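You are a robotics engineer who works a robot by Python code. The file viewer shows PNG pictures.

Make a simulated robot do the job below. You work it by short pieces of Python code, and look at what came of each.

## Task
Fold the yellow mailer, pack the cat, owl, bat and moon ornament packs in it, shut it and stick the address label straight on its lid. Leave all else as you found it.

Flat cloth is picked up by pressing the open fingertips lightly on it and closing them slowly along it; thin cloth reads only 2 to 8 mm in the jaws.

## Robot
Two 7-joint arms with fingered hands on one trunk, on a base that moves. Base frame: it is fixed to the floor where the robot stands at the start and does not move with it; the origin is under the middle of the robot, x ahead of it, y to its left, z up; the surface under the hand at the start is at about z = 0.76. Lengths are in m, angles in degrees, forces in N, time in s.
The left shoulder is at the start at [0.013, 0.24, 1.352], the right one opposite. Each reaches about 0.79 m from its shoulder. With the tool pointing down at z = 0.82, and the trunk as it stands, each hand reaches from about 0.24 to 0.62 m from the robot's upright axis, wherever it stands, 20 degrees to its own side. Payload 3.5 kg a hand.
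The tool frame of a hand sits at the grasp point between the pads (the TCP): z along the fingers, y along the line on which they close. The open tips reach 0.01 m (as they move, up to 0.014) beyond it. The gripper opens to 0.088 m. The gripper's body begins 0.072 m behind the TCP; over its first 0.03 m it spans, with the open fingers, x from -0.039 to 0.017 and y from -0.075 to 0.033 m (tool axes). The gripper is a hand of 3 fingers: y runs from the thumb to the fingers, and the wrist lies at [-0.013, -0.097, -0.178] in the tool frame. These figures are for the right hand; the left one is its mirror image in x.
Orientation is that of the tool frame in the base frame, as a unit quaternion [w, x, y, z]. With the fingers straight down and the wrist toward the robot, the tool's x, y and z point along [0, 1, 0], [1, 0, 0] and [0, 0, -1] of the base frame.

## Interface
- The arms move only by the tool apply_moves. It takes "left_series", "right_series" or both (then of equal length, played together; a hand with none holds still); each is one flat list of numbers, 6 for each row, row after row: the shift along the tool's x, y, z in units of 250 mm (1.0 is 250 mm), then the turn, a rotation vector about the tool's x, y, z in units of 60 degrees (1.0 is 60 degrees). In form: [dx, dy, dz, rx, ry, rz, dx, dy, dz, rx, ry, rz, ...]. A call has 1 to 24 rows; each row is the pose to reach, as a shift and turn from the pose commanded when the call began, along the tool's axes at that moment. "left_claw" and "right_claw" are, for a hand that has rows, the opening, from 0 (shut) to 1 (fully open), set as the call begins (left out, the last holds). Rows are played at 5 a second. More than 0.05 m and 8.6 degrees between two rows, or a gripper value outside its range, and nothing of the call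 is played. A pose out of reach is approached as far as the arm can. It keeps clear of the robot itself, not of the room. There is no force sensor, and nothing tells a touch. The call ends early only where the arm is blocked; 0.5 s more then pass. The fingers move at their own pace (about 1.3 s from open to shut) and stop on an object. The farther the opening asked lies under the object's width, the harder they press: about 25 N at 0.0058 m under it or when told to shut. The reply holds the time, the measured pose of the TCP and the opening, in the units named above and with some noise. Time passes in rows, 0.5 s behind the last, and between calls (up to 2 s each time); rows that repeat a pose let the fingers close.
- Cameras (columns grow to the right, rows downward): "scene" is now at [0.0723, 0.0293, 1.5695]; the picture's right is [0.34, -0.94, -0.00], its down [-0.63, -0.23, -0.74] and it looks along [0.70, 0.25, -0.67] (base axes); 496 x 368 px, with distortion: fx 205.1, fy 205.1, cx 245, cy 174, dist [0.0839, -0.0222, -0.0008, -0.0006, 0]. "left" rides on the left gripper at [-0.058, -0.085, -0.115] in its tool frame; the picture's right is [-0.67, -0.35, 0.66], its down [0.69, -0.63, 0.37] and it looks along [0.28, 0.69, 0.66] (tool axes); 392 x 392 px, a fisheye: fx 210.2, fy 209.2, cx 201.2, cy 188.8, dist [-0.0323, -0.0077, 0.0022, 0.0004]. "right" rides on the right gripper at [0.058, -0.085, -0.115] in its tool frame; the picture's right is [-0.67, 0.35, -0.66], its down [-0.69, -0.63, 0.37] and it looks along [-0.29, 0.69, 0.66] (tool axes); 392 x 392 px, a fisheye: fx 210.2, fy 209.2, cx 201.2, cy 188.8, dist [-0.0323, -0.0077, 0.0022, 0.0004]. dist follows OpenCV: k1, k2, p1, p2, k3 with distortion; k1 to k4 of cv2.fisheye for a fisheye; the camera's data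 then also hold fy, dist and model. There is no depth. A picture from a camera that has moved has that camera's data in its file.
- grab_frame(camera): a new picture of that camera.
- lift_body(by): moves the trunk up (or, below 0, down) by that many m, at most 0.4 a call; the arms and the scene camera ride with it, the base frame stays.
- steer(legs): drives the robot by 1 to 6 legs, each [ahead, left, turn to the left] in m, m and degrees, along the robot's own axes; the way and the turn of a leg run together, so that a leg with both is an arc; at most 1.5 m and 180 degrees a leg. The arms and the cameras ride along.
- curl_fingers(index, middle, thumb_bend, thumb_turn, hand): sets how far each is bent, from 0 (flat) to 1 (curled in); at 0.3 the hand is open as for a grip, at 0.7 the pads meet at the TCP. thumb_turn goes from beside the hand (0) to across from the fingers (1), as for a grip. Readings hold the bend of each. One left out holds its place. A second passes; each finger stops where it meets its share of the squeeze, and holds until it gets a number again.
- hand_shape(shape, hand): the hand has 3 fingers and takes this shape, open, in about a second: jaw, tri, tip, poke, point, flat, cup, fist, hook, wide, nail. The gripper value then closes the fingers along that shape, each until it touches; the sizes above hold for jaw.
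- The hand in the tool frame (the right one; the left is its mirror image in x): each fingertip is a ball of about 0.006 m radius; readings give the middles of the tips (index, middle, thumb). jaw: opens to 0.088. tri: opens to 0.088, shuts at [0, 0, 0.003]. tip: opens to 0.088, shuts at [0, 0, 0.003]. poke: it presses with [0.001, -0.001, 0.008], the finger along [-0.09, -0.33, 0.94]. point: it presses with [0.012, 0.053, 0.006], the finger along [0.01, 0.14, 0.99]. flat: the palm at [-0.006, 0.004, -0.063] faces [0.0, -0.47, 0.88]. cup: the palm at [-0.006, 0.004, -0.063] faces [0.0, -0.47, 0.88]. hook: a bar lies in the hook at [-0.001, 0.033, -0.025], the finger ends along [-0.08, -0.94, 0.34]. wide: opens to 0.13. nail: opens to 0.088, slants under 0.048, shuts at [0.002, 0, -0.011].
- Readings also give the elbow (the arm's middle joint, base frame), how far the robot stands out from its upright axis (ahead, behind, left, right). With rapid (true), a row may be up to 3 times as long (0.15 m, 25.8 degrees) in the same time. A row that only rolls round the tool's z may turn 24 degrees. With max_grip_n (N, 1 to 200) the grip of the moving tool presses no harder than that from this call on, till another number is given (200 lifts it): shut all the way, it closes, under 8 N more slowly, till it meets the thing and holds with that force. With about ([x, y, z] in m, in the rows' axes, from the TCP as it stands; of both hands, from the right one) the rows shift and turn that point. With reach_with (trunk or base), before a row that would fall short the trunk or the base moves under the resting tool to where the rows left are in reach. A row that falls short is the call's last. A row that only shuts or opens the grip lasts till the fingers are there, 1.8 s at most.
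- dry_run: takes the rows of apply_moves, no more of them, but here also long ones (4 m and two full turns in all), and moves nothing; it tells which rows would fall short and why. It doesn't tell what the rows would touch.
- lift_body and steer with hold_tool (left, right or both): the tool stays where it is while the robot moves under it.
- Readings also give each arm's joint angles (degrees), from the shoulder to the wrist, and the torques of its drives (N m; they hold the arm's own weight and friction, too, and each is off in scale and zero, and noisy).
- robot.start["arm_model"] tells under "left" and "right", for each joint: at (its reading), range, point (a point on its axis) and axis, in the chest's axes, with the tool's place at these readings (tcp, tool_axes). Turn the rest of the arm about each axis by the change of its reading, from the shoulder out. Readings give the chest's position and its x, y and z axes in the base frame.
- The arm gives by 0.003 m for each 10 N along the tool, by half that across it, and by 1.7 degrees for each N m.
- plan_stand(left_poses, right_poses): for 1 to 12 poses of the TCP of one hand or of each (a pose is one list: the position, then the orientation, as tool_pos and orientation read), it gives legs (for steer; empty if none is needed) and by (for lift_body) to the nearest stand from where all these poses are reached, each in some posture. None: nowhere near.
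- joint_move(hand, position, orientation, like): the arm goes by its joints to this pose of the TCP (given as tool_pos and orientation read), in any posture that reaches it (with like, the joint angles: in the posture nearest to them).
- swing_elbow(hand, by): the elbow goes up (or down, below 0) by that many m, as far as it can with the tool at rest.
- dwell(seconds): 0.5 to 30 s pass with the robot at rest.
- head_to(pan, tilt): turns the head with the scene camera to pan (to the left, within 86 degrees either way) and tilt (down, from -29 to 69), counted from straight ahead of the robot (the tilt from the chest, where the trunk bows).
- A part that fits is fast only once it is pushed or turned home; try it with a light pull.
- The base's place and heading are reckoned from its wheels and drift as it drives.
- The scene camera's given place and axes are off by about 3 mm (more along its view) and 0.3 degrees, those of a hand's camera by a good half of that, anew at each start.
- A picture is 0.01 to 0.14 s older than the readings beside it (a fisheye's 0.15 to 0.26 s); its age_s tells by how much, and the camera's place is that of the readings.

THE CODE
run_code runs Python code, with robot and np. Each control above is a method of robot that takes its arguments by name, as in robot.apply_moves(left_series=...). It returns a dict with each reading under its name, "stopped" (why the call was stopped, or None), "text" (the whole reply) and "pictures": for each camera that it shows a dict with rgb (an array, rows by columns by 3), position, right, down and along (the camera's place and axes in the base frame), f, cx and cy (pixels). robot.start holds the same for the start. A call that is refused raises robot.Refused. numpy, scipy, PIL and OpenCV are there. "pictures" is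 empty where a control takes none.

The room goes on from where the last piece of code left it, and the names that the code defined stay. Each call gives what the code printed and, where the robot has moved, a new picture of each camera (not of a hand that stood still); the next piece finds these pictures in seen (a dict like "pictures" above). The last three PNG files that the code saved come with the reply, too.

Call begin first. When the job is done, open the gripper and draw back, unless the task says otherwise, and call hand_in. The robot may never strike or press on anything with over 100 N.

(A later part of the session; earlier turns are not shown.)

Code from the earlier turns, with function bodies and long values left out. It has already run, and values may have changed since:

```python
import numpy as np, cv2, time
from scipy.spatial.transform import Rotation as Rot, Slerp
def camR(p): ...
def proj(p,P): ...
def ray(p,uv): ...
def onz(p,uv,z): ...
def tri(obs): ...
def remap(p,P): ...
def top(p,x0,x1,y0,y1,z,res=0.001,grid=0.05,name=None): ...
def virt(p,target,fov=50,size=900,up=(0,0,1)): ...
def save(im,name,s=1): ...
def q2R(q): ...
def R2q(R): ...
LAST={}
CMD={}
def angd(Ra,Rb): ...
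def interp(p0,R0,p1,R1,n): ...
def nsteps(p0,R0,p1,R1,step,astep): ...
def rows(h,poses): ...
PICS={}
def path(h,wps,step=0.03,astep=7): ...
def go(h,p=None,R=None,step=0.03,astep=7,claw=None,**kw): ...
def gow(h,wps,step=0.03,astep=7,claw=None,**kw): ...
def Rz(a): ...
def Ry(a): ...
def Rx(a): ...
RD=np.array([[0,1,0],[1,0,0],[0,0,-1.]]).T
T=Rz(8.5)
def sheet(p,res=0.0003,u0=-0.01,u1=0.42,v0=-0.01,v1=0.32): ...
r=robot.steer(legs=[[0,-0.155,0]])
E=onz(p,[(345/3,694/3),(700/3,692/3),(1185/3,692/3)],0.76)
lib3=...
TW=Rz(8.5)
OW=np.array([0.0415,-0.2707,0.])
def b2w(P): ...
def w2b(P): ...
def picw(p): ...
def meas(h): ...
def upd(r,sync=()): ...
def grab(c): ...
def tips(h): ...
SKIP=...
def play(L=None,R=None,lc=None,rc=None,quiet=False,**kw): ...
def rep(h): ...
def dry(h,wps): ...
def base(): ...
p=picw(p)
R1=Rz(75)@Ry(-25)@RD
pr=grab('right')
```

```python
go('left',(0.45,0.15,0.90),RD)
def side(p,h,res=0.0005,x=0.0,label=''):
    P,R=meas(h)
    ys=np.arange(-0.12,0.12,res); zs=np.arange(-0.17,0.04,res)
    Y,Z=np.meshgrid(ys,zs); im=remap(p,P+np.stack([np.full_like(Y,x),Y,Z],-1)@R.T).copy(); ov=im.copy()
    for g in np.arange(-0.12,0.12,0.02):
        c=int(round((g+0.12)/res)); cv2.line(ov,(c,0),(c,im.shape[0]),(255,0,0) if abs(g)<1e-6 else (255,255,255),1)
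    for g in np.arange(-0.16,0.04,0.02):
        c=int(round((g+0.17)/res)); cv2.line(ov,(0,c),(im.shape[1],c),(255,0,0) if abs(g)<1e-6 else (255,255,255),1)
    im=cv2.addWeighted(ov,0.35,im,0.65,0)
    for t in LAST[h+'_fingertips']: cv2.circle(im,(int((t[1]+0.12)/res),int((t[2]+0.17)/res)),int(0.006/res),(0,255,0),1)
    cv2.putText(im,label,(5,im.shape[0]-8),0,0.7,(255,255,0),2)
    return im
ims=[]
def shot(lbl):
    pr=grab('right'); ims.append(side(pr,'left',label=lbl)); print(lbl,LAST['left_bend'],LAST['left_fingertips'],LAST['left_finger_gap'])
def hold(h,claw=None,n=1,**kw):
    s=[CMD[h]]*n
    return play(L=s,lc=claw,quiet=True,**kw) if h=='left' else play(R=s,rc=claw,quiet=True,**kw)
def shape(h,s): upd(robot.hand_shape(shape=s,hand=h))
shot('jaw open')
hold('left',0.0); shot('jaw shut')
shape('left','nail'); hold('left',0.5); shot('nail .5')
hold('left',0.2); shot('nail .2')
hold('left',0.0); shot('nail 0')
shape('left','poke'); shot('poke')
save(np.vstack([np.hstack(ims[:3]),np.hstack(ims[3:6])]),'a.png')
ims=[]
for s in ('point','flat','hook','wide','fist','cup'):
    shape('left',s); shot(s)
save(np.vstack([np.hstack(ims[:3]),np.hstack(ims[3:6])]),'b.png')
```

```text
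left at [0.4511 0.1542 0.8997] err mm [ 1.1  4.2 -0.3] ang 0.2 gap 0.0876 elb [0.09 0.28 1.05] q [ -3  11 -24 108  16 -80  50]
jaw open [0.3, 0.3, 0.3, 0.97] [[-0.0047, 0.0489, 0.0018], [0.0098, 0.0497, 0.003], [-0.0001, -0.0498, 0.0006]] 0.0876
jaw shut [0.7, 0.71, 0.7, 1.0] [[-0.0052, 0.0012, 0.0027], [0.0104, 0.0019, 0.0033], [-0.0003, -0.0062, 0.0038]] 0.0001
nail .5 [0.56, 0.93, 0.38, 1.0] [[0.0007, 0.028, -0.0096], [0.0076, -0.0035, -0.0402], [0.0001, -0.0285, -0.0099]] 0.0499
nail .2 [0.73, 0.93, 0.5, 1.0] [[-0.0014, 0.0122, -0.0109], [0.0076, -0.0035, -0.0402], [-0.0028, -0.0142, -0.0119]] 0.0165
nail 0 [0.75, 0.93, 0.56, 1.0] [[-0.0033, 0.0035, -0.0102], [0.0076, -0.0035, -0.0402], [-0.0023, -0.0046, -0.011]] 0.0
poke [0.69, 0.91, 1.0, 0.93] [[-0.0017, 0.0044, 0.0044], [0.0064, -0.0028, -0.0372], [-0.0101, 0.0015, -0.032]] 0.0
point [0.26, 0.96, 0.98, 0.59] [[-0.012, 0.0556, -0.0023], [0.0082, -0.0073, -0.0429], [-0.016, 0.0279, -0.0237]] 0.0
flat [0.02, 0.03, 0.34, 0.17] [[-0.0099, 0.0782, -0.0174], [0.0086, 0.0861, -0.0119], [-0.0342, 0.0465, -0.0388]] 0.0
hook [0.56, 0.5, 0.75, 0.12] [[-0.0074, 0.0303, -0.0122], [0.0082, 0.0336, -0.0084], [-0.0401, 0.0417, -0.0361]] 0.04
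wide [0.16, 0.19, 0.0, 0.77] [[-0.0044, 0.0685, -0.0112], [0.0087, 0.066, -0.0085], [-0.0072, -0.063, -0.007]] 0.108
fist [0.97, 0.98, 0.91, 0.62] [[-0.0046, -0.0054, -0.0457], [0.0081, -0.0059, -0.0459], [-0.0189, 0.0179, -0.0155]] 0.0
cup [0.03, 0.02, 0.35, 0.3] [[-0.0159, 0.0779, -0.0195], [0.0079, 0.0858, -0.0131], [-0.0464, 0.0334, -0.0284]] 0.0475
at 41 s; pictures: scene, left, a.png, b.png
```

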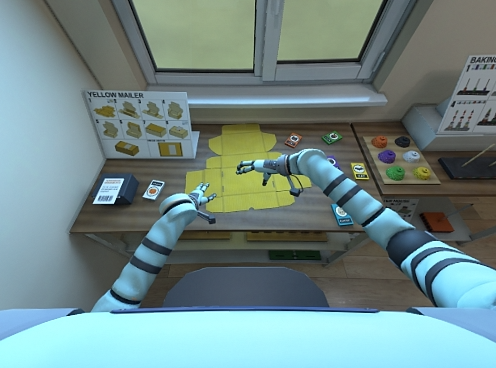

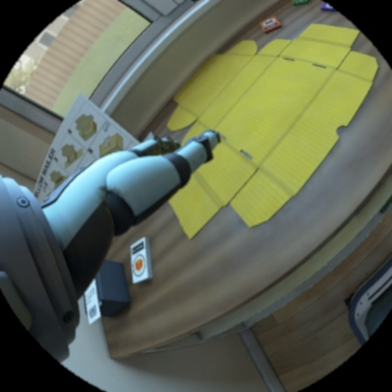

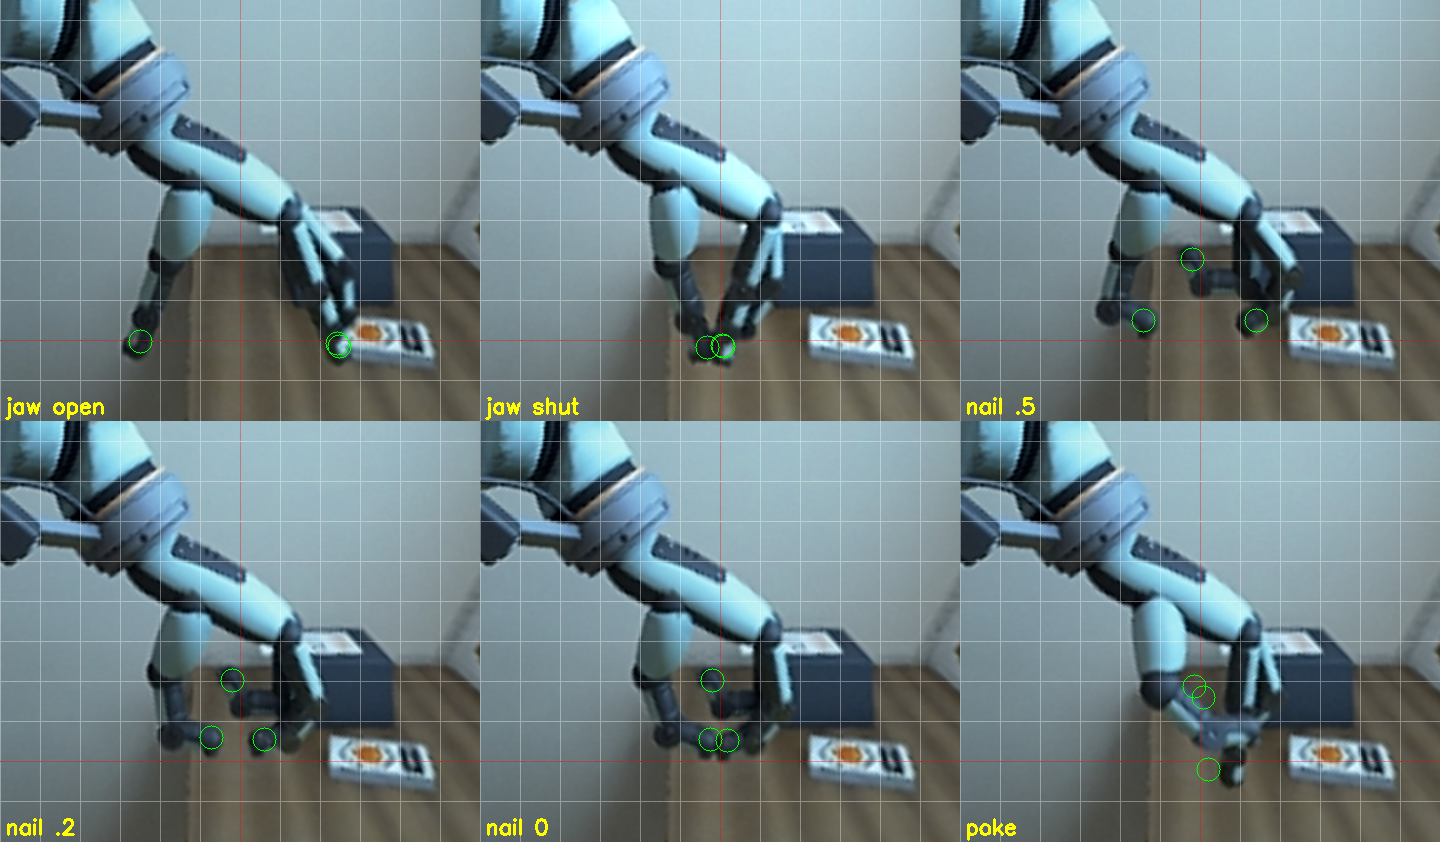

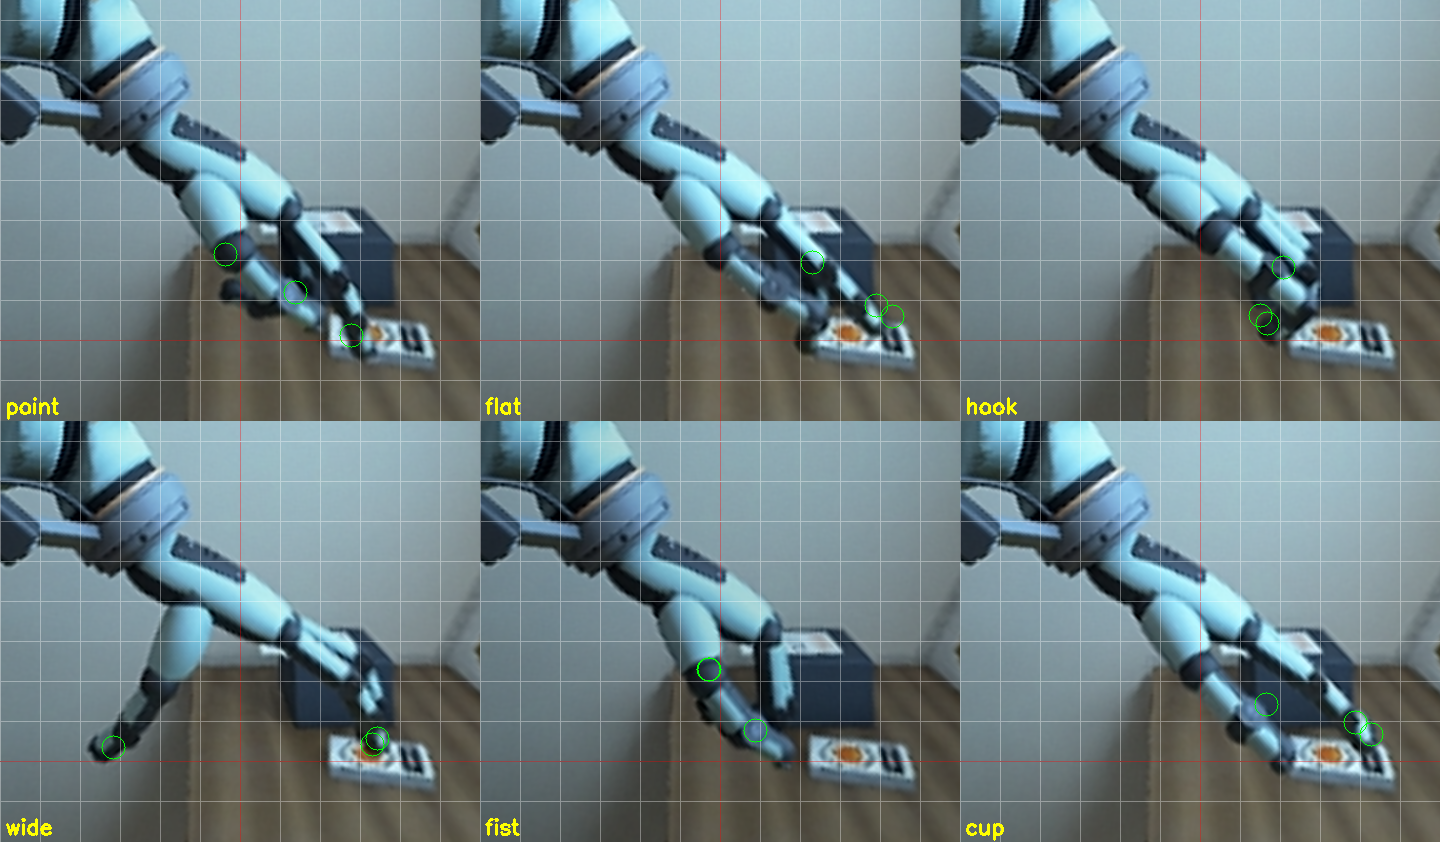

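```python
shape('left','jaw')
play(L=path('left',[((0.48,0.22,1.0),RD)]),R=path('right',[((0.50,-0.22,1.02),RD)]))
def lift(by,**kw):
    r=robot.lift_body(by=by,**kw); upd(r,('left','right'))
    print('chest',b2w(r['chest position']),np.round(np.array(r['chest axes'])@TW,3)[0],r['trunk travel left (down, up)'],r['stands out'],r['stopped'],'L',meas('left')[0],'R',meas('right')[0]); return r
pa=grab('scene')
lift(-0.08,hold_tool='both'); pb=grab('scene')
lift(-0.07,hold_tool='both'); pc=grab('scene')
print(pa['position'],pb['position'],pc['position'])
save(np.hstack([pa['rgb'],pb['rgb'],pc['rgb']]),'a.png')
```

```text
left at [0.4816 0.2219 0.9984] err mm [ 1.6  1.9 -1.6] ang 0.2 gap 0.084 elb [0.13 0.31 1.06] q [   4   15  -10  119   38 -101   48]
right at [ 0.4995 -0.2192  1.0223] err mm [-0.5  0.8  2.3] ang 0.4 gap 0.0879 elb [ 0.17 -0.37  1.09] q [  11   27  -17  119   46 -103   62]
chest [ 0.0539 -0.0009  1.2724] [ 0.999  0.003 -0.034] [-0.345, 0.11] [0.489, 0.263, 0.337, 0.417] None L [0.4816 0.2209 0.9995] R [ 0.4986 -0.2192  1.0229]
chest [ 0.068  -0.0004  1.2093] [ 0.997  0.003 -0.078] [-0.286, 0.169] [0.489, 0.263, 0.304, 0.425] None L [0.4815 0.2208 0.9996] R [ 0.4988 -0.2189  1.023 ]
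[ 0.1374 -0.0005  1.5516] [ 0.1524 -0.0005  1.4692] [ 0.1748 -0.0005  1.4036]
at 49 s; pictures: scene, right, left, a.png
```

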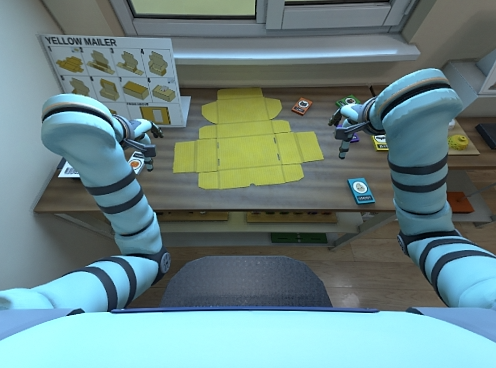

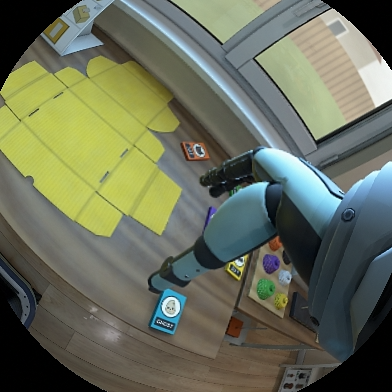

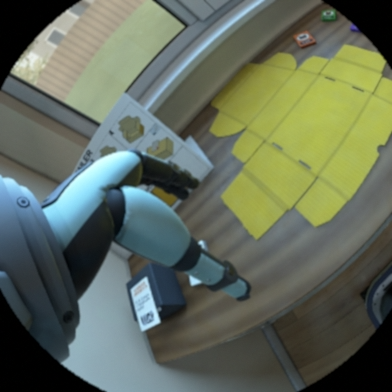

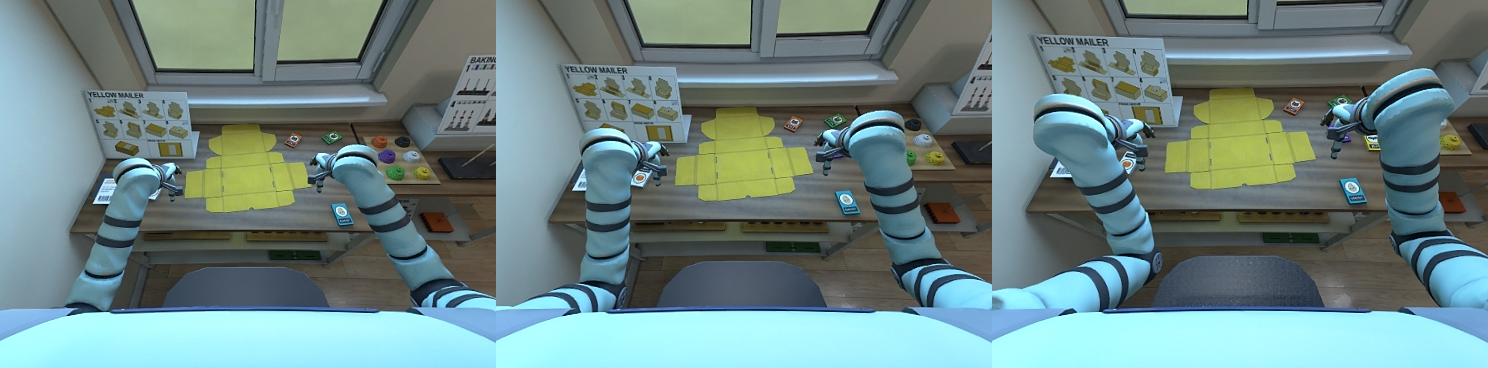

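```python
lib4=r'''
AM=robot.start['arm_model']
def fk(h,q,full=False):
    m=AM[h]; R=np.eye(3); t=np.zeros(3); pts=[]; axs=[]
    for i in range(7):
        a=np.array(m['axis'][i]); a=a/np.linalg.norm(a); p=np.array(m['point'][i])
        pts.append(R@p+t); axs.append(R@a)
        Ri=Rot.from_rotvec(a*np.radians(q[i]-m['at'][i])).as_matrix()
        t=R@(p-Ri@p)+t; R=R@Ri
    P=R@np.array(m['tcp'])+t; Rt=R@np.array(m['tool_axes']).T
    return (P,Rt,np.array(pts),np.array(axs)) if full else (P,Rt)
def chest(): return b2w(LAST['chest position']),TW.T@np.array(LAST['chest axes']).T
def fkw(h,q,ch=None):
    c,C=ch or chest(); P,R,pts,axs=fk(h,q,True); return c+C@P,C@R,c+pts@C.T,axs@C.T
def jac(P,pts,axs): return np.vstack([np.cross(axs,P-pts).T,axs.T])
def ik(h,P,R,q0=None,ch=None,it=80,marg=3):
    q=np.array(q0 if q0 is not None else LAST[h+'_joint angles'],float); rg=np.array(AM[h]['range']); ch=ch or chest()
    for k in range(it):
        p,Rr,pts,axs=fkw(h,q,ch); e=np.r_[P-p,0.3*Rot.from_matrix(R@Rr.T).as_rotvec()]
        if np.linalg.norm(e)<3e-4: break
        J=jac(p,pts,axs); J[3:]*=0.3
        n=np.linalg.norm(e); 
        if n>0.06: e=e*0.06/n
        W=np.ones(7)
        for rep_ in range(2):
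            Jw=J*W; dq=np.degrees(Jw.T@np.linalg.solve(Jw@Jw.T+4e-4*np.eye(6),e))
            lim=((q+dq<rg[:,0]+marg)|(q+dq>rg[:,1]-marg))
            if not lim.any(): break
            W[lim]=0.01
        q=np.clip(q+dq,rg[:,0]+marg,rg[:,1]-marg)
    p,Rr,pts,axs=fkw(h,q,ch)
    return q,np.linalg.norm(P-p),angd(R,Rr),pts
def ori(yaw=0,pitch=0,roll=0):
    # yaw about up; pitch>0 swings the fingers forward; roll>0 swings the fingers to the left
    return Rz(yaw)@Rx(roll)@Ry(-pitch)@RD
def hold(h,claw=None,n=1,**kw):
    s=[CMD[h]]*n
    return play(L=s,lc=claw,quiet=True,**kw) if h=='left' else play(R=s,rc=claw,quiet=True,**kw)
def shape(h,s): upd(robot.hand_shape(shape=s,hand=h))
def dwell(s=0.5): upd(robot.dwell(seconds=s))
'''
open('lib4.py','w').write(lib4); exec(lib4)
for h in ('left','right'):
    P,R,pts,axs=fkw(h,LAST[h+'_joint angles']); print(P,meas(h)[0],angd(R,meas(h)[1])); print(pts)
R1=ori(10,40)
print(dry('right',[((0.50,-0.12,0.83),R1)]))
print(ik('right',np.array((0.50,-0.12,0.83)),R1))
```

```text
[0.4801 0.2212 1.0004] [0.4815 0.2208 0.9996] 0.07451359056001695
[[0.1058 0.1721 1.2076]
 [0.1139 0.239  1.2087]
 [0.1422 0.2295 1.1234]
 [0.2353 0.2083 0.9334]
 [0.3004 0.2159 1.0034]
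 [0.3832 0.2349 1.1782]
 [0.4164 0.2345 1.1343]]
[ 0.4976 -0.2185  1.0235] [ 0.4988 -0.2189  1.023 ] 0.16539301270963547
[[ 0.1069 -0.1739  1.2074]
 [ 0.1171 -0.2405  1.209 ]
 [ 0.1557 -0.2778  1.1363]
 [ 0.2716 -0.358   0.9769]
 [ 0.3309 -0.3202  1.042 ]
 [ 0.3998 -0.2315  1.2007]
 [ 0.4331 -0.2315  1.157 ]]
every row is in reach
(array([ -5.8859,  18.4638, -31.9399, 111.6499, -37.2351, -33.453 ,  66.5898]), np.float64(1.4122151280497555e-05), np.float64(0.004746989152139226), array([[ 0.1069, -0.1739,  1.2074],
       [ 0.1051, -0.2413,  1.2076],
       [ 0.0895, -0.2698,  1.1233],
       [ 0.0765, -0.3223,  0.9175],
       [ 0.1561, -0.2743,  0.8939],
       [ 0.3166, -0.1652,  0.9039],
       [ 0.3694, -0.1559,  0.8916]]))
at 49 s; pictures: scene
```

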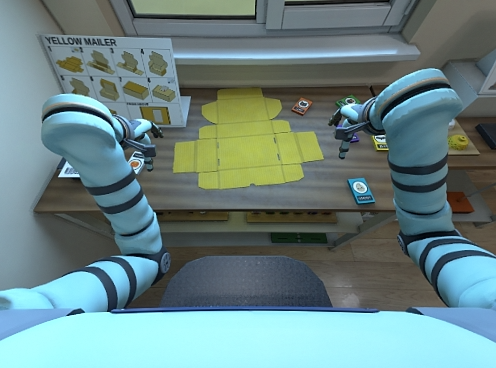

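```python
gow('right',[((0.50,-0.14,0.90),ori(10,35)),((0.47,-0.12,0.80),ori(10,45))],claw=0.0)
dwell(0.5); pr=grab('right'); save(virt(pr,(0.58,0.02,0.76),80,1200),'a.png'); print(pr['position'])
LOW1=pr
```

```text
right at [ 0.4669 -0.1193  0.7986] err mm [-3.1  0.7 -1.4] ang 0.7 gap 0.0199 elb [ 0.03 -0.29  0.92] q [-15  12 -29 106 -76 -20  90]
[ 0.3174 -0.0849  0.8222]
at 52 s; pictures: scene, right, a.png
```

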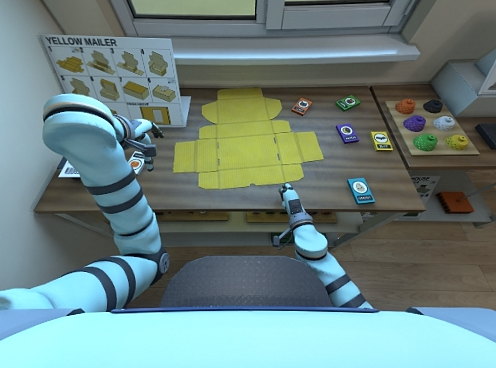

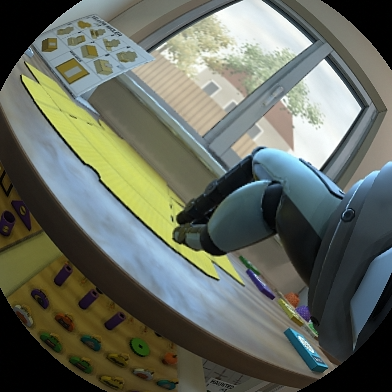

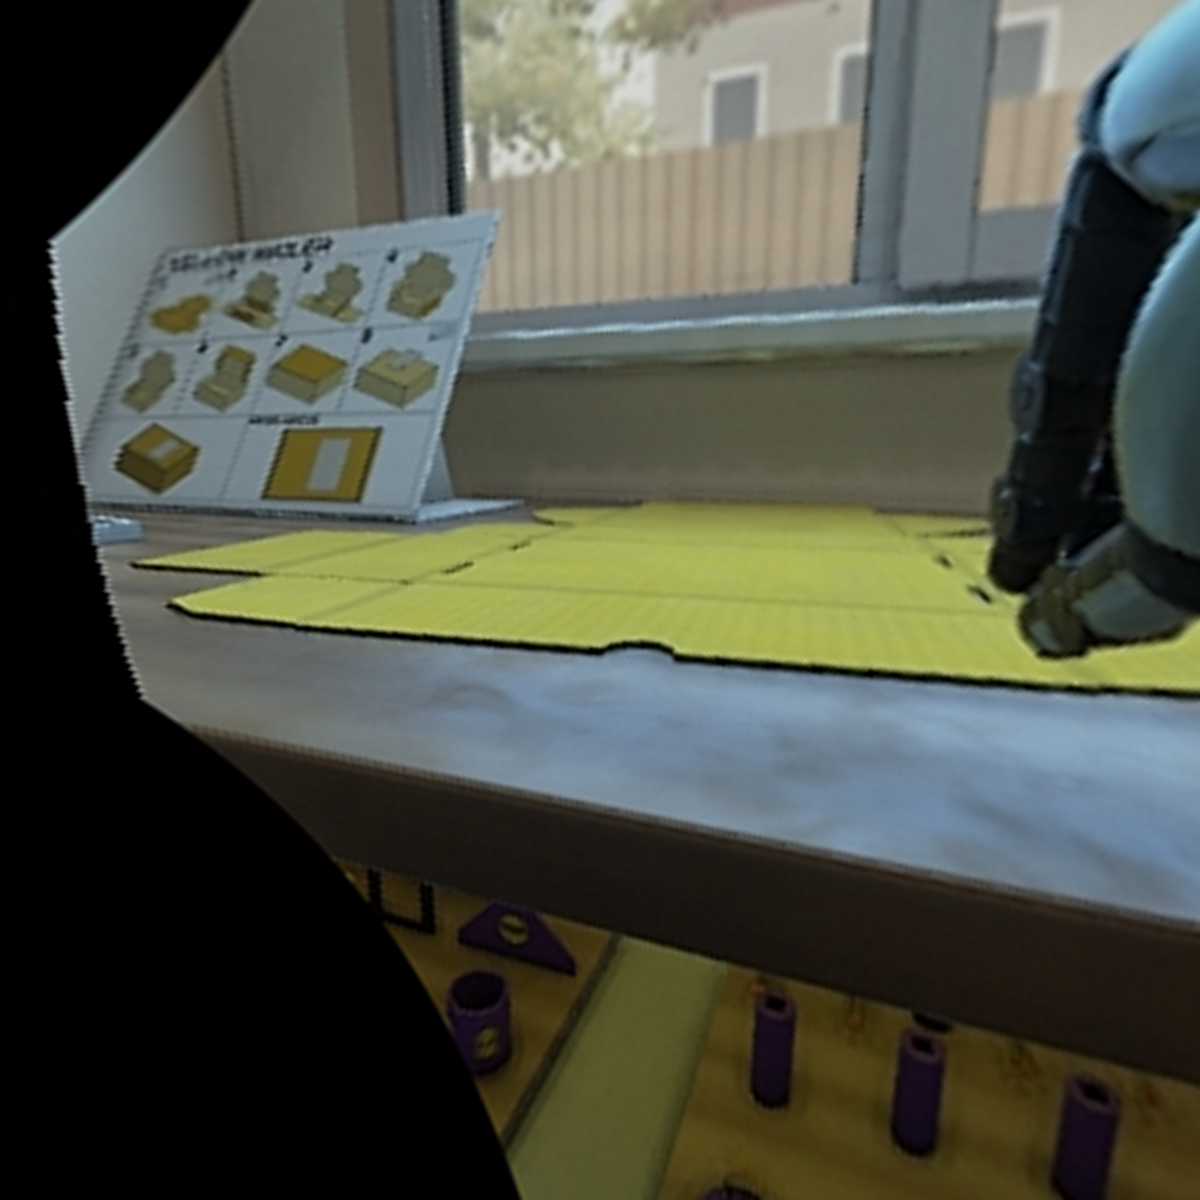

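```python
print(LAST['right_bend'],LAST['right_fingertips'],LAST['right_finger_gap'])
t=time.time()
gow('right',[((0.52,-0.14,0.90),ori(10,30)),((0.68,-0.30,0.93),ori(0,15))],claw=0.0)
print(time.time()-t,LAST['time_s'])
print(LAST['right_bend'],LAST['right_fingertips'],LAST['right_finger_gap'])
pr=grab('right'); top(pr,0.6,1.05,-0.6,-0.1,0.772,0.0005,name='a.png');
```

```text
[0.7, 0.71, 0.7, 1.0] [[0.0055, 0.0015, 0.0024], [-0.0091, 0.0034, 0.0037], [0.0004, -0.0078, 0.0028]] 0.0001
right at [ 0.6799 -0.3026  0.9291] err mm [-0.1 -2.6 -0.9] ang 0.6 gap 0.0001 elb [ 0.28 -0.41  1.02] q [ 33  41 -18  92  45 -69  48]
3.290973424911499 55.3
[0.73, 0.72, 0.75, 1.0] [[0.0053, -0.0034, 0.0005], [-0.0106, 0.0008, 0.0019], [-0.0016, 0.0019, -0.0001]] 0.0001
at 55 s; pictures: scene, right, a.png
```

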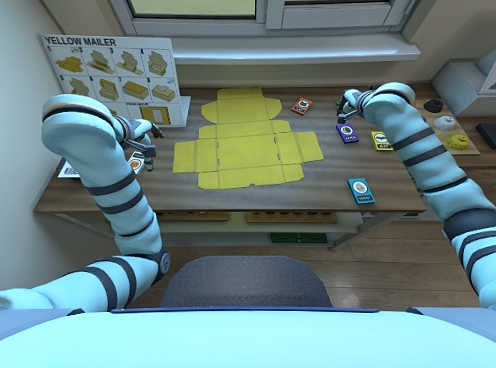

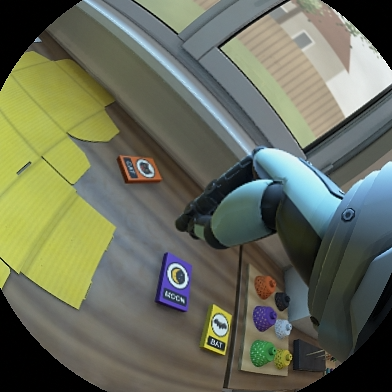

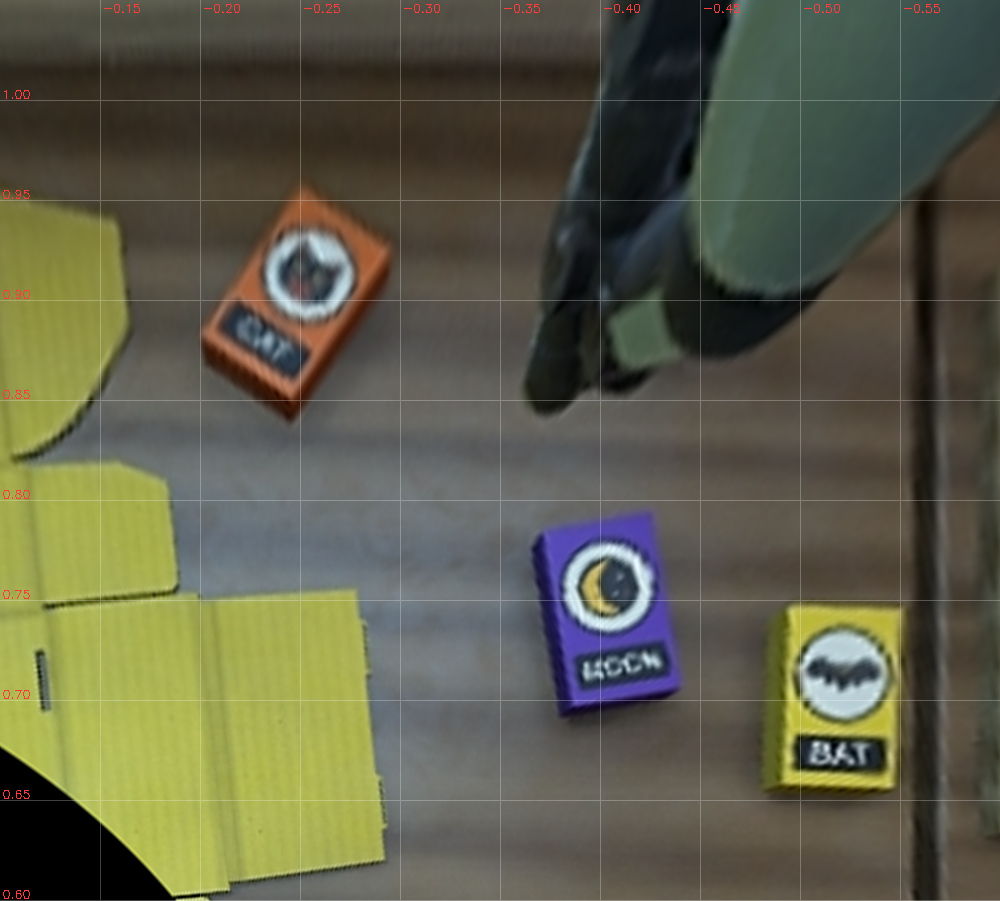

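```python
lib5=r'''
def tau(h): return np.array(LAST[h+'_joint torques'],float)
def force(h,t0,pt=None):
    # force of the hand on the world (N), from the torque change
    P,R,pts,axs=fkw(h,LAST[h+'_joint angles']); J=jac(P if pt is None else pt,pts,axs)[:3]
    w=1/np.array([.3,.3,.15,.15,.05,.05,.04])
    return np.linalg.lstsq(J.T*w[:,None],(tau(h)-t0)*w,rcond=None)[0]
def both(L=None,R=None,step=0.03,astep=7,**kw):
    # L,R: lists of waypoints (p,R), same count; segments are synchronised
    l0,r0=CMD['left'],CMD['right']; sl=[];sr=[]
    for (pl,Rl),(pr_,Rr) in zip(L,R):
        l1=(l0[0] if pl is None else np.asarray(pl,float), l0[1] if Rl is None else Rl)
        r1=(r0[0] if pr_ is None else np.asarray(pr_,float), r0[1] if Rr is None else Rr)
        n=max(nsteps(*l0,*l1,step,astep),nsteps(*r0,*r1,step,astep))
        sl+=interp(*l0,*l1,n); sr+=interp(*r0,*r1,n); l0,r0=l1,r1
    return play(L=sl,R=sr,**kw)
def off(h,d): return CMD[h][0]+np.asarray(d,float)
'''
open('lib5.py','w').write(lib5); exec(lib5)
both([((0.56,0.16,0.90),ori(-30,10)),((0.64,0.085,0.80),ori(-30,0)),((0.64,0.085,0.782),None)],[((0.58,-0.18,0.90),ori(30,10)),((0.66,-0.095,0.80),ori(40,0)),((0.66,-0.095,0.782),None)],lc=0.5,rc=0.5)
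dwell(1); rep('left'); rep('right'); print(tips('left'),tips('right'))
t0={h:tau(h) for h in CMD}
for i in range(9):
    both([(off('left',(0,0,-0.0015)),None)],[(off('right',(0,0,-0.0015)),None)],quiet=True)
    print(' | '.join('%s cmd %.4f tipz %s F %s'%(h,CMD[h][0][2],tips(h)[:,2],np.round(force(h,t0[h]),1)) for h in CMD))
    if min(force(h,t0[h])[2] for h in CMD)<-6: break
```

```text
left at [0.6409 0.087  0.7805] err mm [ 0.9  2.  -1.5] ang 0.3 gap 0.0435 elb [0.3  0.27 0.97] q [ 38  12 -25  68  44 -65  15]
right at [ 0.659  -0.094   0.7795] err mm [-1.   1.  -2.5] ang 0.3 gap 0.0429 elb [ 0.34 -0.3   1.02] q [ 47  22 -40  59  64 -54   4]
left at [0.6413 0.0872 0.7802] err mm [ 1.3  2.2 -1.8] ang 0.3 gap 0.0435 elb [0.3  0.27 0.97] q [ 38  12 -25  68  44 -65  15]
right at [ 0.6595 -0.0941  0.7793] err mm [-0.5  0.9 -2.7] ang 0.3 gap 0.0429 elb [ 0.34 -0.3   1.02] q [ 47  21 -40  59  64 -54   4]
[[0.6633 0.0685 0.7765]
 [0.6692 0.0811 0.7782]
 [0.6169 0.1018 0.7772]] [[ 0.6779 -0.0726  0.7756]
 [ 0.6861 -0.0826  0.7769]
 [ 0.6379 -0.1126  0.7769]]
left cmd 0.7805 tipz [0.7761 0.7778 0.7768] F [ 0.2 -0.1 -0.3] | right cmd 0.7805 tipz [0.7752 0.7765 0.7765] F [ 0.1 -0.2  0.1]
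left cmd 0.7790 tipz [0.7736 0.7753 0.7743] F [ 0.5 -0.3 -0.6] | right cmd 0.7790 tipz [0.7736 0.7749 0.7749] F [ 0.   0.  -0.1]
left cmd 0.7775 tipz [0.7723 0.774  0.773 ] F [ 0.3 -0.2 -0.5] | right cmd 0.7775 tipz [0.7725 0.7738 0.7738] F [-0.1 -0.  -0. ]
left cmd 0.7760 tipz [0.7708 0.7725 0.7715] F [-0.3 -0.   0.1] | right cmd 0.7760 tipz [0.7711 0.7723 0.7724] F [ 0.7  0.5 -0.9]
left cmd 0.7745 tipz [0.7695 0.7712 0.7702] F [-0.2 -0.1 -0.3] | right cmd 0.7745 tipz [0.7682 0.7694 0.7695] F [ 0.1  0.1 -0.1]
left cmd 0.7730 tipz [0.7695 0.7711 0.77  ] F [ 1.1 -0.6 -2.9] | right cmd 0.7730 tipz [0.7678 0.7691 0.7691] F [ 0.3  1.2 -4.9]
left cmd 0.7715 tipz [0.7692 0.7708 0.7697] F [-1.5 -0.5 -5.4] | right cmd 0.7715 tipz [0.7678 0.7692 0.7687] F [ 0.9  1.  -7. ]
at 63 s; pictures: scene, right, left
```

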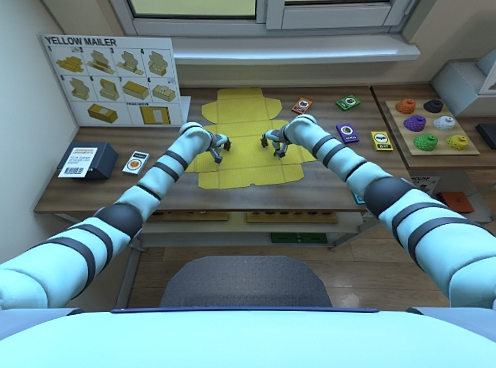

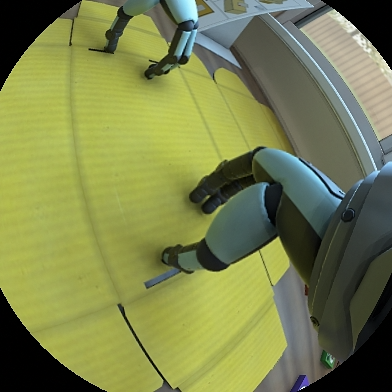

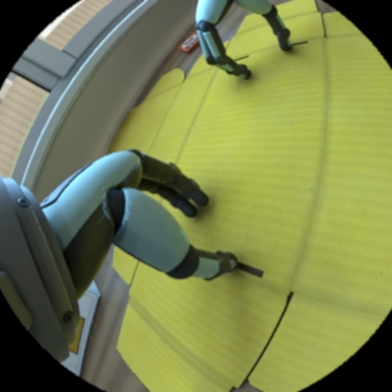

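```python
def rigid(h,c,ang,d):
    P,R=CMD[h]; c=np.array([c[0],c[1],0.]); return (c+Rz(ang)@(P-c)+np.asarray(d,float),Rz(ang)@R)
c=(0.6605,-0.006)
both([rigid('left',c,-3,(-0.05,0.003,0))],[rigid('right',c,-3,(-0.05,0.003,0))],step=0.01)
print(force('left',t0['left']),force('right',t0['right']),tips('left')[:,2],tips('right')[:,2])
c=(0.6105,-0.003)
both([rigid('left',c,-3,(-0.105,0.003,0))],[rigid('right',c,-3,(-0.105,0.003,0))],step=0.01)
print(tips('left')[:,2],tips('right')[:,2])
p=grab('scene'); top(p,0.3,1.0,-0.45,0.45,0.763,0.001,name='a.png');
```

```text
left at [0.5965 0.0888 0.773 ] err mm [ 1.7 -0.1  1.5] ang 0.7 gap 0.0443 elb [0.26 0.29 0.95] q [ 29  15 -26  80  44 -68  16]
right at [ 0.6055 -0.0916  0.773 ] err mm [0.2 0.2 1.5] ang 0.5 gap 0.044 elb [ 0.3  -0.33  0.99] q [ 37  25 -41  77  54 -59  18]
[-4.4788  0.6516 -6.6849] [-0.6093  0.2171 -6.8463] [0.7696 0.7695 0.7696] [0.7696 0.7708 0.77  ]
left at [0.4946 0.0925 0.7722] err mm [-0.  -0.1  0.7] ang 0.6 gap 0.0459 elb [0.18 0.32 0.93] q [ 14  18 -29 103  41 -75  21]
right at [ 0.4946 -0.0875  0.7731] err mm [-1.1  1.   1.6] ang 0.4 gap 0.0443 elb [ 0.22 -0.36  0.95] q [ 20  28 -41 103  41 -69  36]
[0.769  0.7699 0.7694] [0.7697 0.7706 0.771 ]
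at 67 s; pictures: scene, right, left, a.png
```

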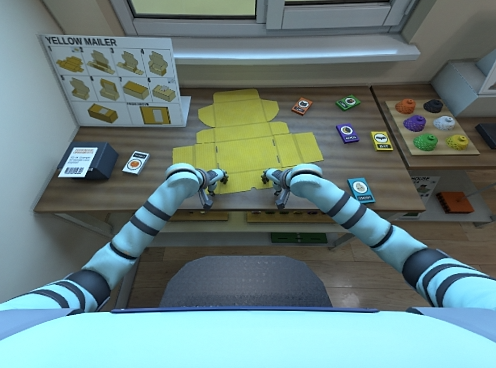

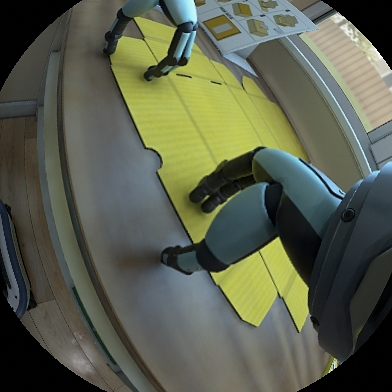

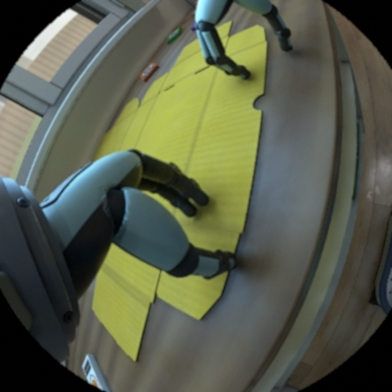

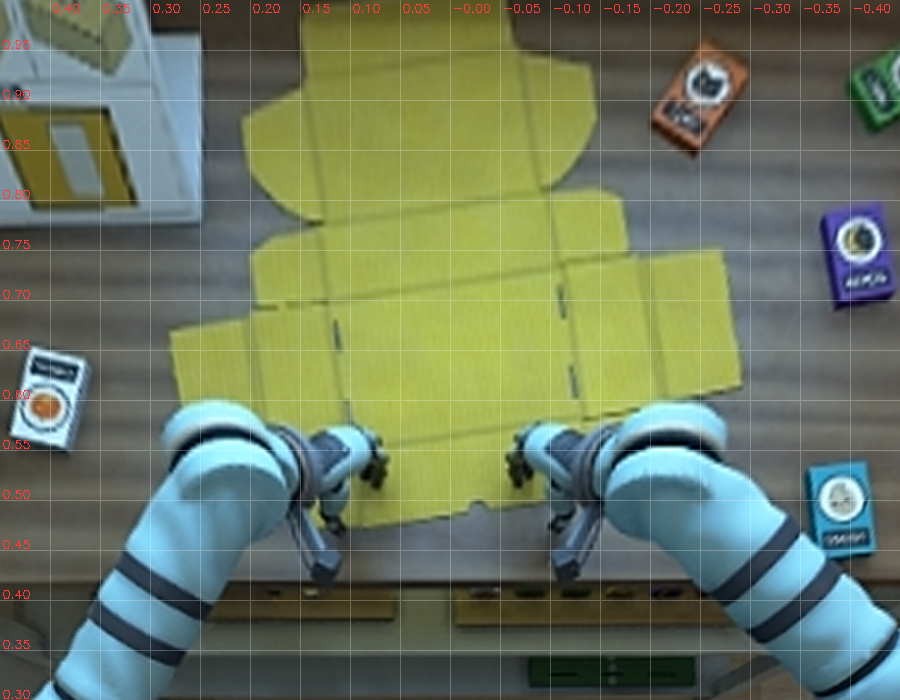

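```python
both([(off('left',(0,0,0.05)),None)],[(off('right',(0,0,0.05)),None)])
shape('left','flat'); shape('right','flat'); dwell(1)
for h in CMD: print(LAST[h+'_bend'],LAST[h+'_fingertips'])
def tcp_for(h,pt,R,idx=(0,1),loc=None):
    loc=np.mean(np.array(LAST[h+'_fingertips'])[list(idx)],0) if loc is None else np.asarray(loc,float)
    return np.asarray(pt,float)-R@loc
Rl=ori(-25,5); Rr=ori(35,5)
both([(tcp_for('left',(0.66,0.07,0.785),Rl),Rl)],[(tcp_for('right',(0.68,-0.07,0.785),Rr),Rr)])
dwell(0.5); print(tips('left'),tips('right'))
pr=grab('right'); save(side(pr,'left',label='flat'),'a.png',2)
```

```text
left at [0.4942 0.095  0.8219] err mm [-0.5  2.4  0.4] ang 0.4 gap 0.0445 elb [0.19 0.32 0.93] q [ 15  19 -27 110  47 -86  27]
right at [ 0.4946 -0.0876  0.8205] err mm [-1.1  0.9 -1. ] ang 0.3 gap 0.0438 elb [ 0.23 -0.36  0.96] q [ 23  30 -38 111  47 -80  41]
[0.01, 0.0, 0.32, 0.0] [[-0.0085, 0.0781, -0.0175], [0.009, 0.0895, -0.0166], [-0.0341, 0.0482, -0.0404]]
[0.01, 0.0, 0.32, 0.0] [[0.0099, 0.0804, -0.0206], [-0.009, 0.0892, -0.0161], [0.0337, 0.0478, -0.0393]]
left at [0.5862 0.1058 0.7583] err mm [ 0.6  1.4 -2.4] ang 0.4 gap 0.0001 elb [0.23 0.3  0.93] q [ 23  15 -25  84  34 -61  22]
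right at [ 0.6128 -0.1173  0.7586] err mm [ 0.4  0.6 -0.7] ang 0.7 gap 0.0804 elb [ 0.29 -0.34  0.98] q [ 34  27 -39  76  52 -50  14]
[[0.6517 0.0659 0.7824]
 [0.6694 0.077  0.7824]
 [0.6122 0.0561 0.8028]] [[ 0.671  -0.0641  0.7857]
 [ 0.6893 -0.0743  0.7818]
 [ 0.6295 -0.064   0.8017]]
at 73 s; pictures: scene, right, left, a.png
```

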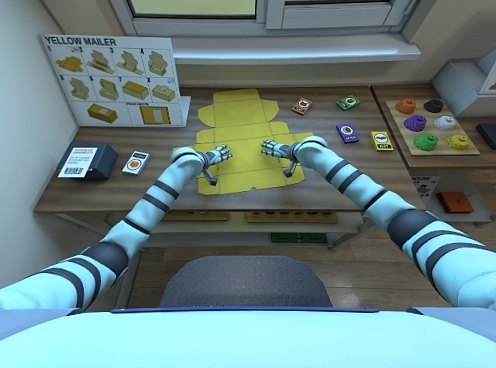

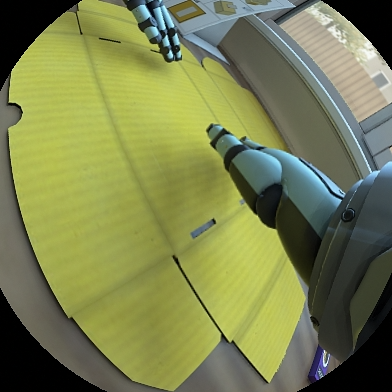

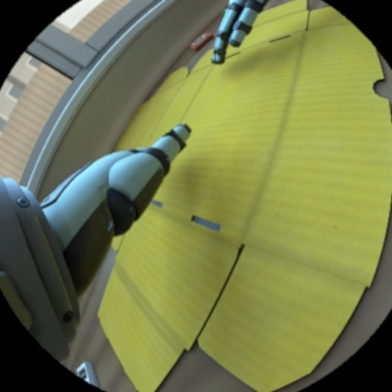

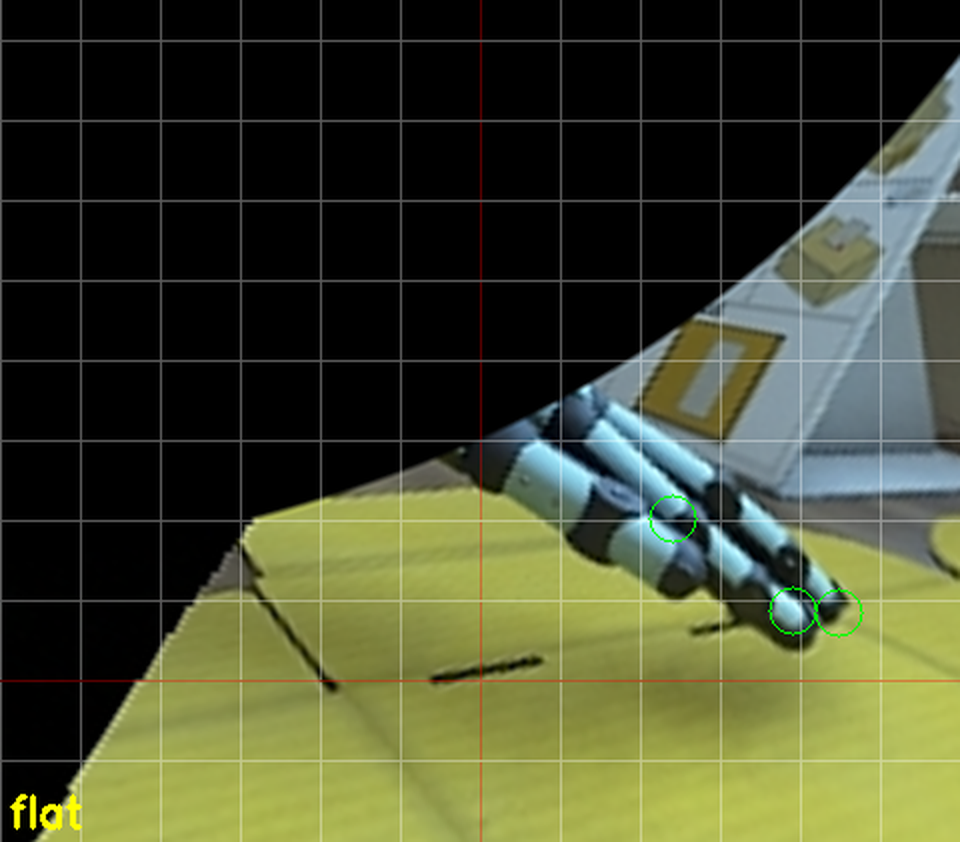

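```python
def probe(hs,d=(0,0,-0.0015),F=4,nmax=15,verbose=True):
    d=np.asarray(d,float); u=d/np.linalg.norm(d); t0={h:tau(h) for h in hs}; act=list(hs); out={}
    for i in range(nmax):
        play(L=[(off('left',d),CMD['left'][1])] if 'left' in act else None,R=[(off('right',d),CMD['right'][1])] if 'right' in act else None,quiet=True)
        for h in hs: out[h]=force(h,t0[h],tips(h)[:2].mean(0))
        if verbose: print(' | '.join('%s tip %s F %s'%(h,np.round(tips(h)[:,2],4),np.round(out[h],1)) for h in hs))
        act=[h for h in act if out[h]@u<F]
        if not act: break
    return t0
both([(off('left',(0,0,-0.007)),None)],[(off('right',(0,0,-0.007)),None)],quiet=True)
t0=probe(['left','right'],F=5)
pa=grab('right')
for i in range(3):
    both([(off('left',(-0.01,0,0)),None)],[(off('right',(-0.01,0,0)),None)],step=0.005,quiet=True)
    print(force('left',t0['left'],tips('left')[0]),force('right',t0['right'],tips('right')[0]))
pb=grab('right')
save(np.hstack([top(q,0.45,0.8,-0.2,0.2,0.763,0.0008) for q in (pa,pb)]),'a.png')
```

```text
left tip [0.7751 0.7751 0.7955] F [ 0.7 -0.2 -0.7] | right tip [0.7772 0.7733 0.7932] F [ 0.   0.2 -0. ]
left tip [0.7731 0.7731 0.7935] F [ 1.6 -0.8 -1.3] | right tip [0.7745 0.7707 0.7906] F [ 0.4  0.5 -0.3]
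left tip [0.7733 0.7733 0.7936] F [ 2.  -1.  -1.7] | right tip [0.773  0.7692 0.7891] F [ 1.2  0.8 -0.8]
left tip [0.7719 0.7719 0.7922] F [ 1.3 -0.7 -1. ] | right tip [0.7728 0.769  0.7888] F [ 2.7  1.6 -1.9]
left tip [0.7687 0.7687 0.789 ] F [ 3.8 -1.9 -2.8] | right tip [0.7708 0.7685 0.7868] F [ 2.2  1.7 -2.3]
left tip [0.7694 0.7687 0.7887] F [ 3.5 -1.7 -3.2] | right tip [0.7708 0.769  0.7868] F [ 1.5  1.1 -2.3]
left tip [0.768  0.7677 0.7872] F [ 3.  -1.9 -4. ] | right tip [0.7692 0.7672 0.7849] F [ 0.7  0.6 -2.7]
left tip [0.7685 0.7678 0.7871] F [ 2.9 -1.4 -5.1] | right tip [0.7686 0.7666 0.7842] F [ 3.1  1.6 -5.7]
[ 1.1936 -1.716  -5.6702] [ 1.9547  2.2715 -6.6488]
[ 1.8299 -1.4596 -2.3185] [-0.1905  0.9364 -5.0153]
[-1.1422  0.7646 -1.5836] [-1.0531  0.9353 -5.0638]
at 82 s; pictures: scene, right, left, a.png
```

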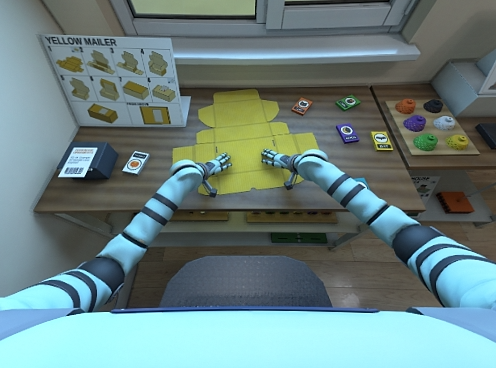

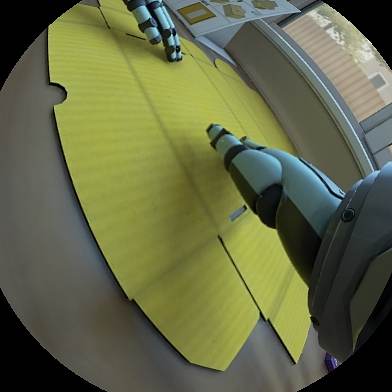

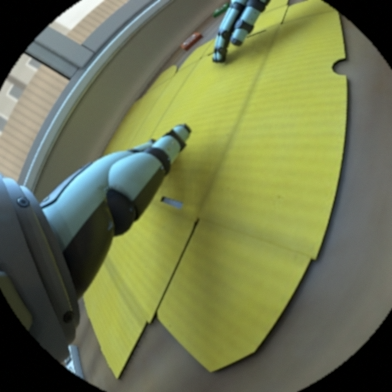

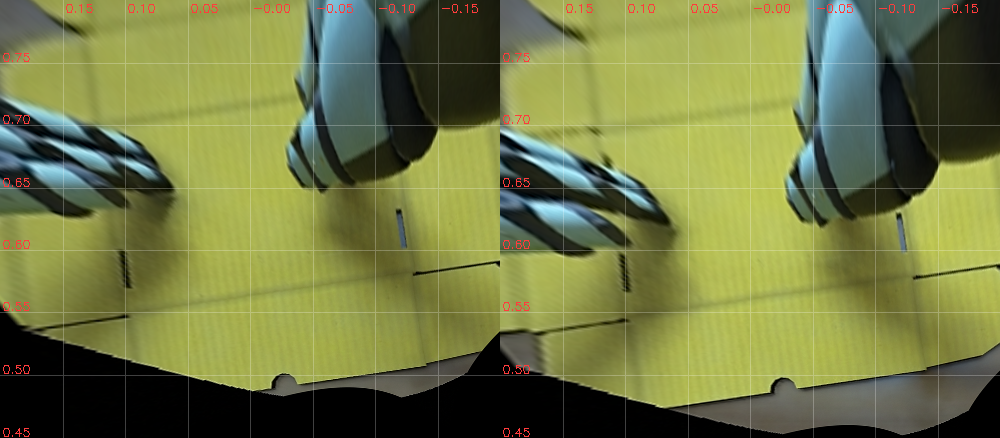

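```python
both([(off('left',(0,0,0.05)),None)],[(off('right',(0,0,0.05)),None)])
def curl(h,**k): upd(robot.curl_fingers(hand=h,**k))
for h in CMD: curl(h,index=0.35,middle=0.35,thumb_bend=0.32,thumb_turn=0.0)
dwell(0.5)
for h in CMD: print(LAST[h+'_bend'],LAST[h+'_fingertips'])
Rl=ori(0,5); Rr=ori(0,12)
print(dry('right',[(tcp_for('right',(0.775,-0.235,0.77),Rr),Rr)]),dry('left',[(tcp_for('left',(0.705,0.245,0.77),Rl),Rl)]))
both([(tcp_for('left',(0.70,0.24,0.81),Rl),Rl),(tcp_for('left',(0.705,0.24,0.778),Rl),Rl)],[(tcp_for('right',(0.76,-0.235,0.81),Rr),Rr),(tcp_for('right',(0.77,-0.235,0.778),Rr),Rr)])
print(tips('left'),tips('right'))
```

```text
left at [0.5569 0.1065 0.7928] err mm [1.3 2.  1.1] ang 0.2 gap 0.0001 elb [0.21 0.3  0.93] q [ 18  15 -24  97  35 -71  26]
right at [ 0.5815 -0.119   0.7878] err mm [-0.9 -1.1 -2.5] ang 0.4 gap 0.0804 elb [ 0.26 -0.36  0.98] q [ 29  30 -37  90  50 -58  22]
[0.35, 0.35, 0.35, 0.03] [[-0.005, 0.0445, 0.0025], [0.0092, 0.0453, 0.0029], [-0.0913, -0.0221, -0.0677]]
[0.35, 0.35, 0.33, 0.02] [[0.0046, 0.0439, 0.0036], [-0.0091, 0.0449, 0.0031], [0.0899, -0.0179, -0.0652]]
every row is in reach every row is in reach
left at [0.6607 0.2377 0.7745] err mm [ 0.6 -0.2 -2.3] ang 0.3 gap 0.1146 elb [0.26 0.31 0.96] q [ 29  17 -11  73  27 -62  34]
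right at [ 0.7253 -0.2336  0.7699] err mm [-0.5 -0.8 -2.1] ang 0.6 gap 0.1139 elb [ 0.32 -0.31  1.  ] q [ 41  21 -24  53  23 -41  39]
[[0.7052 0.2327 0.7757]
 [0.7061 0.2469 0.7753]
 [0.6331 0.1464 0.8402]] [[ 0.7691 -0.2288  0.7751]
 [ 0.77   -0.2425  0.7757]
 [ 0.6905 -0.1429  0.8302]]
at 88 s; pictures: scene, right, left
```

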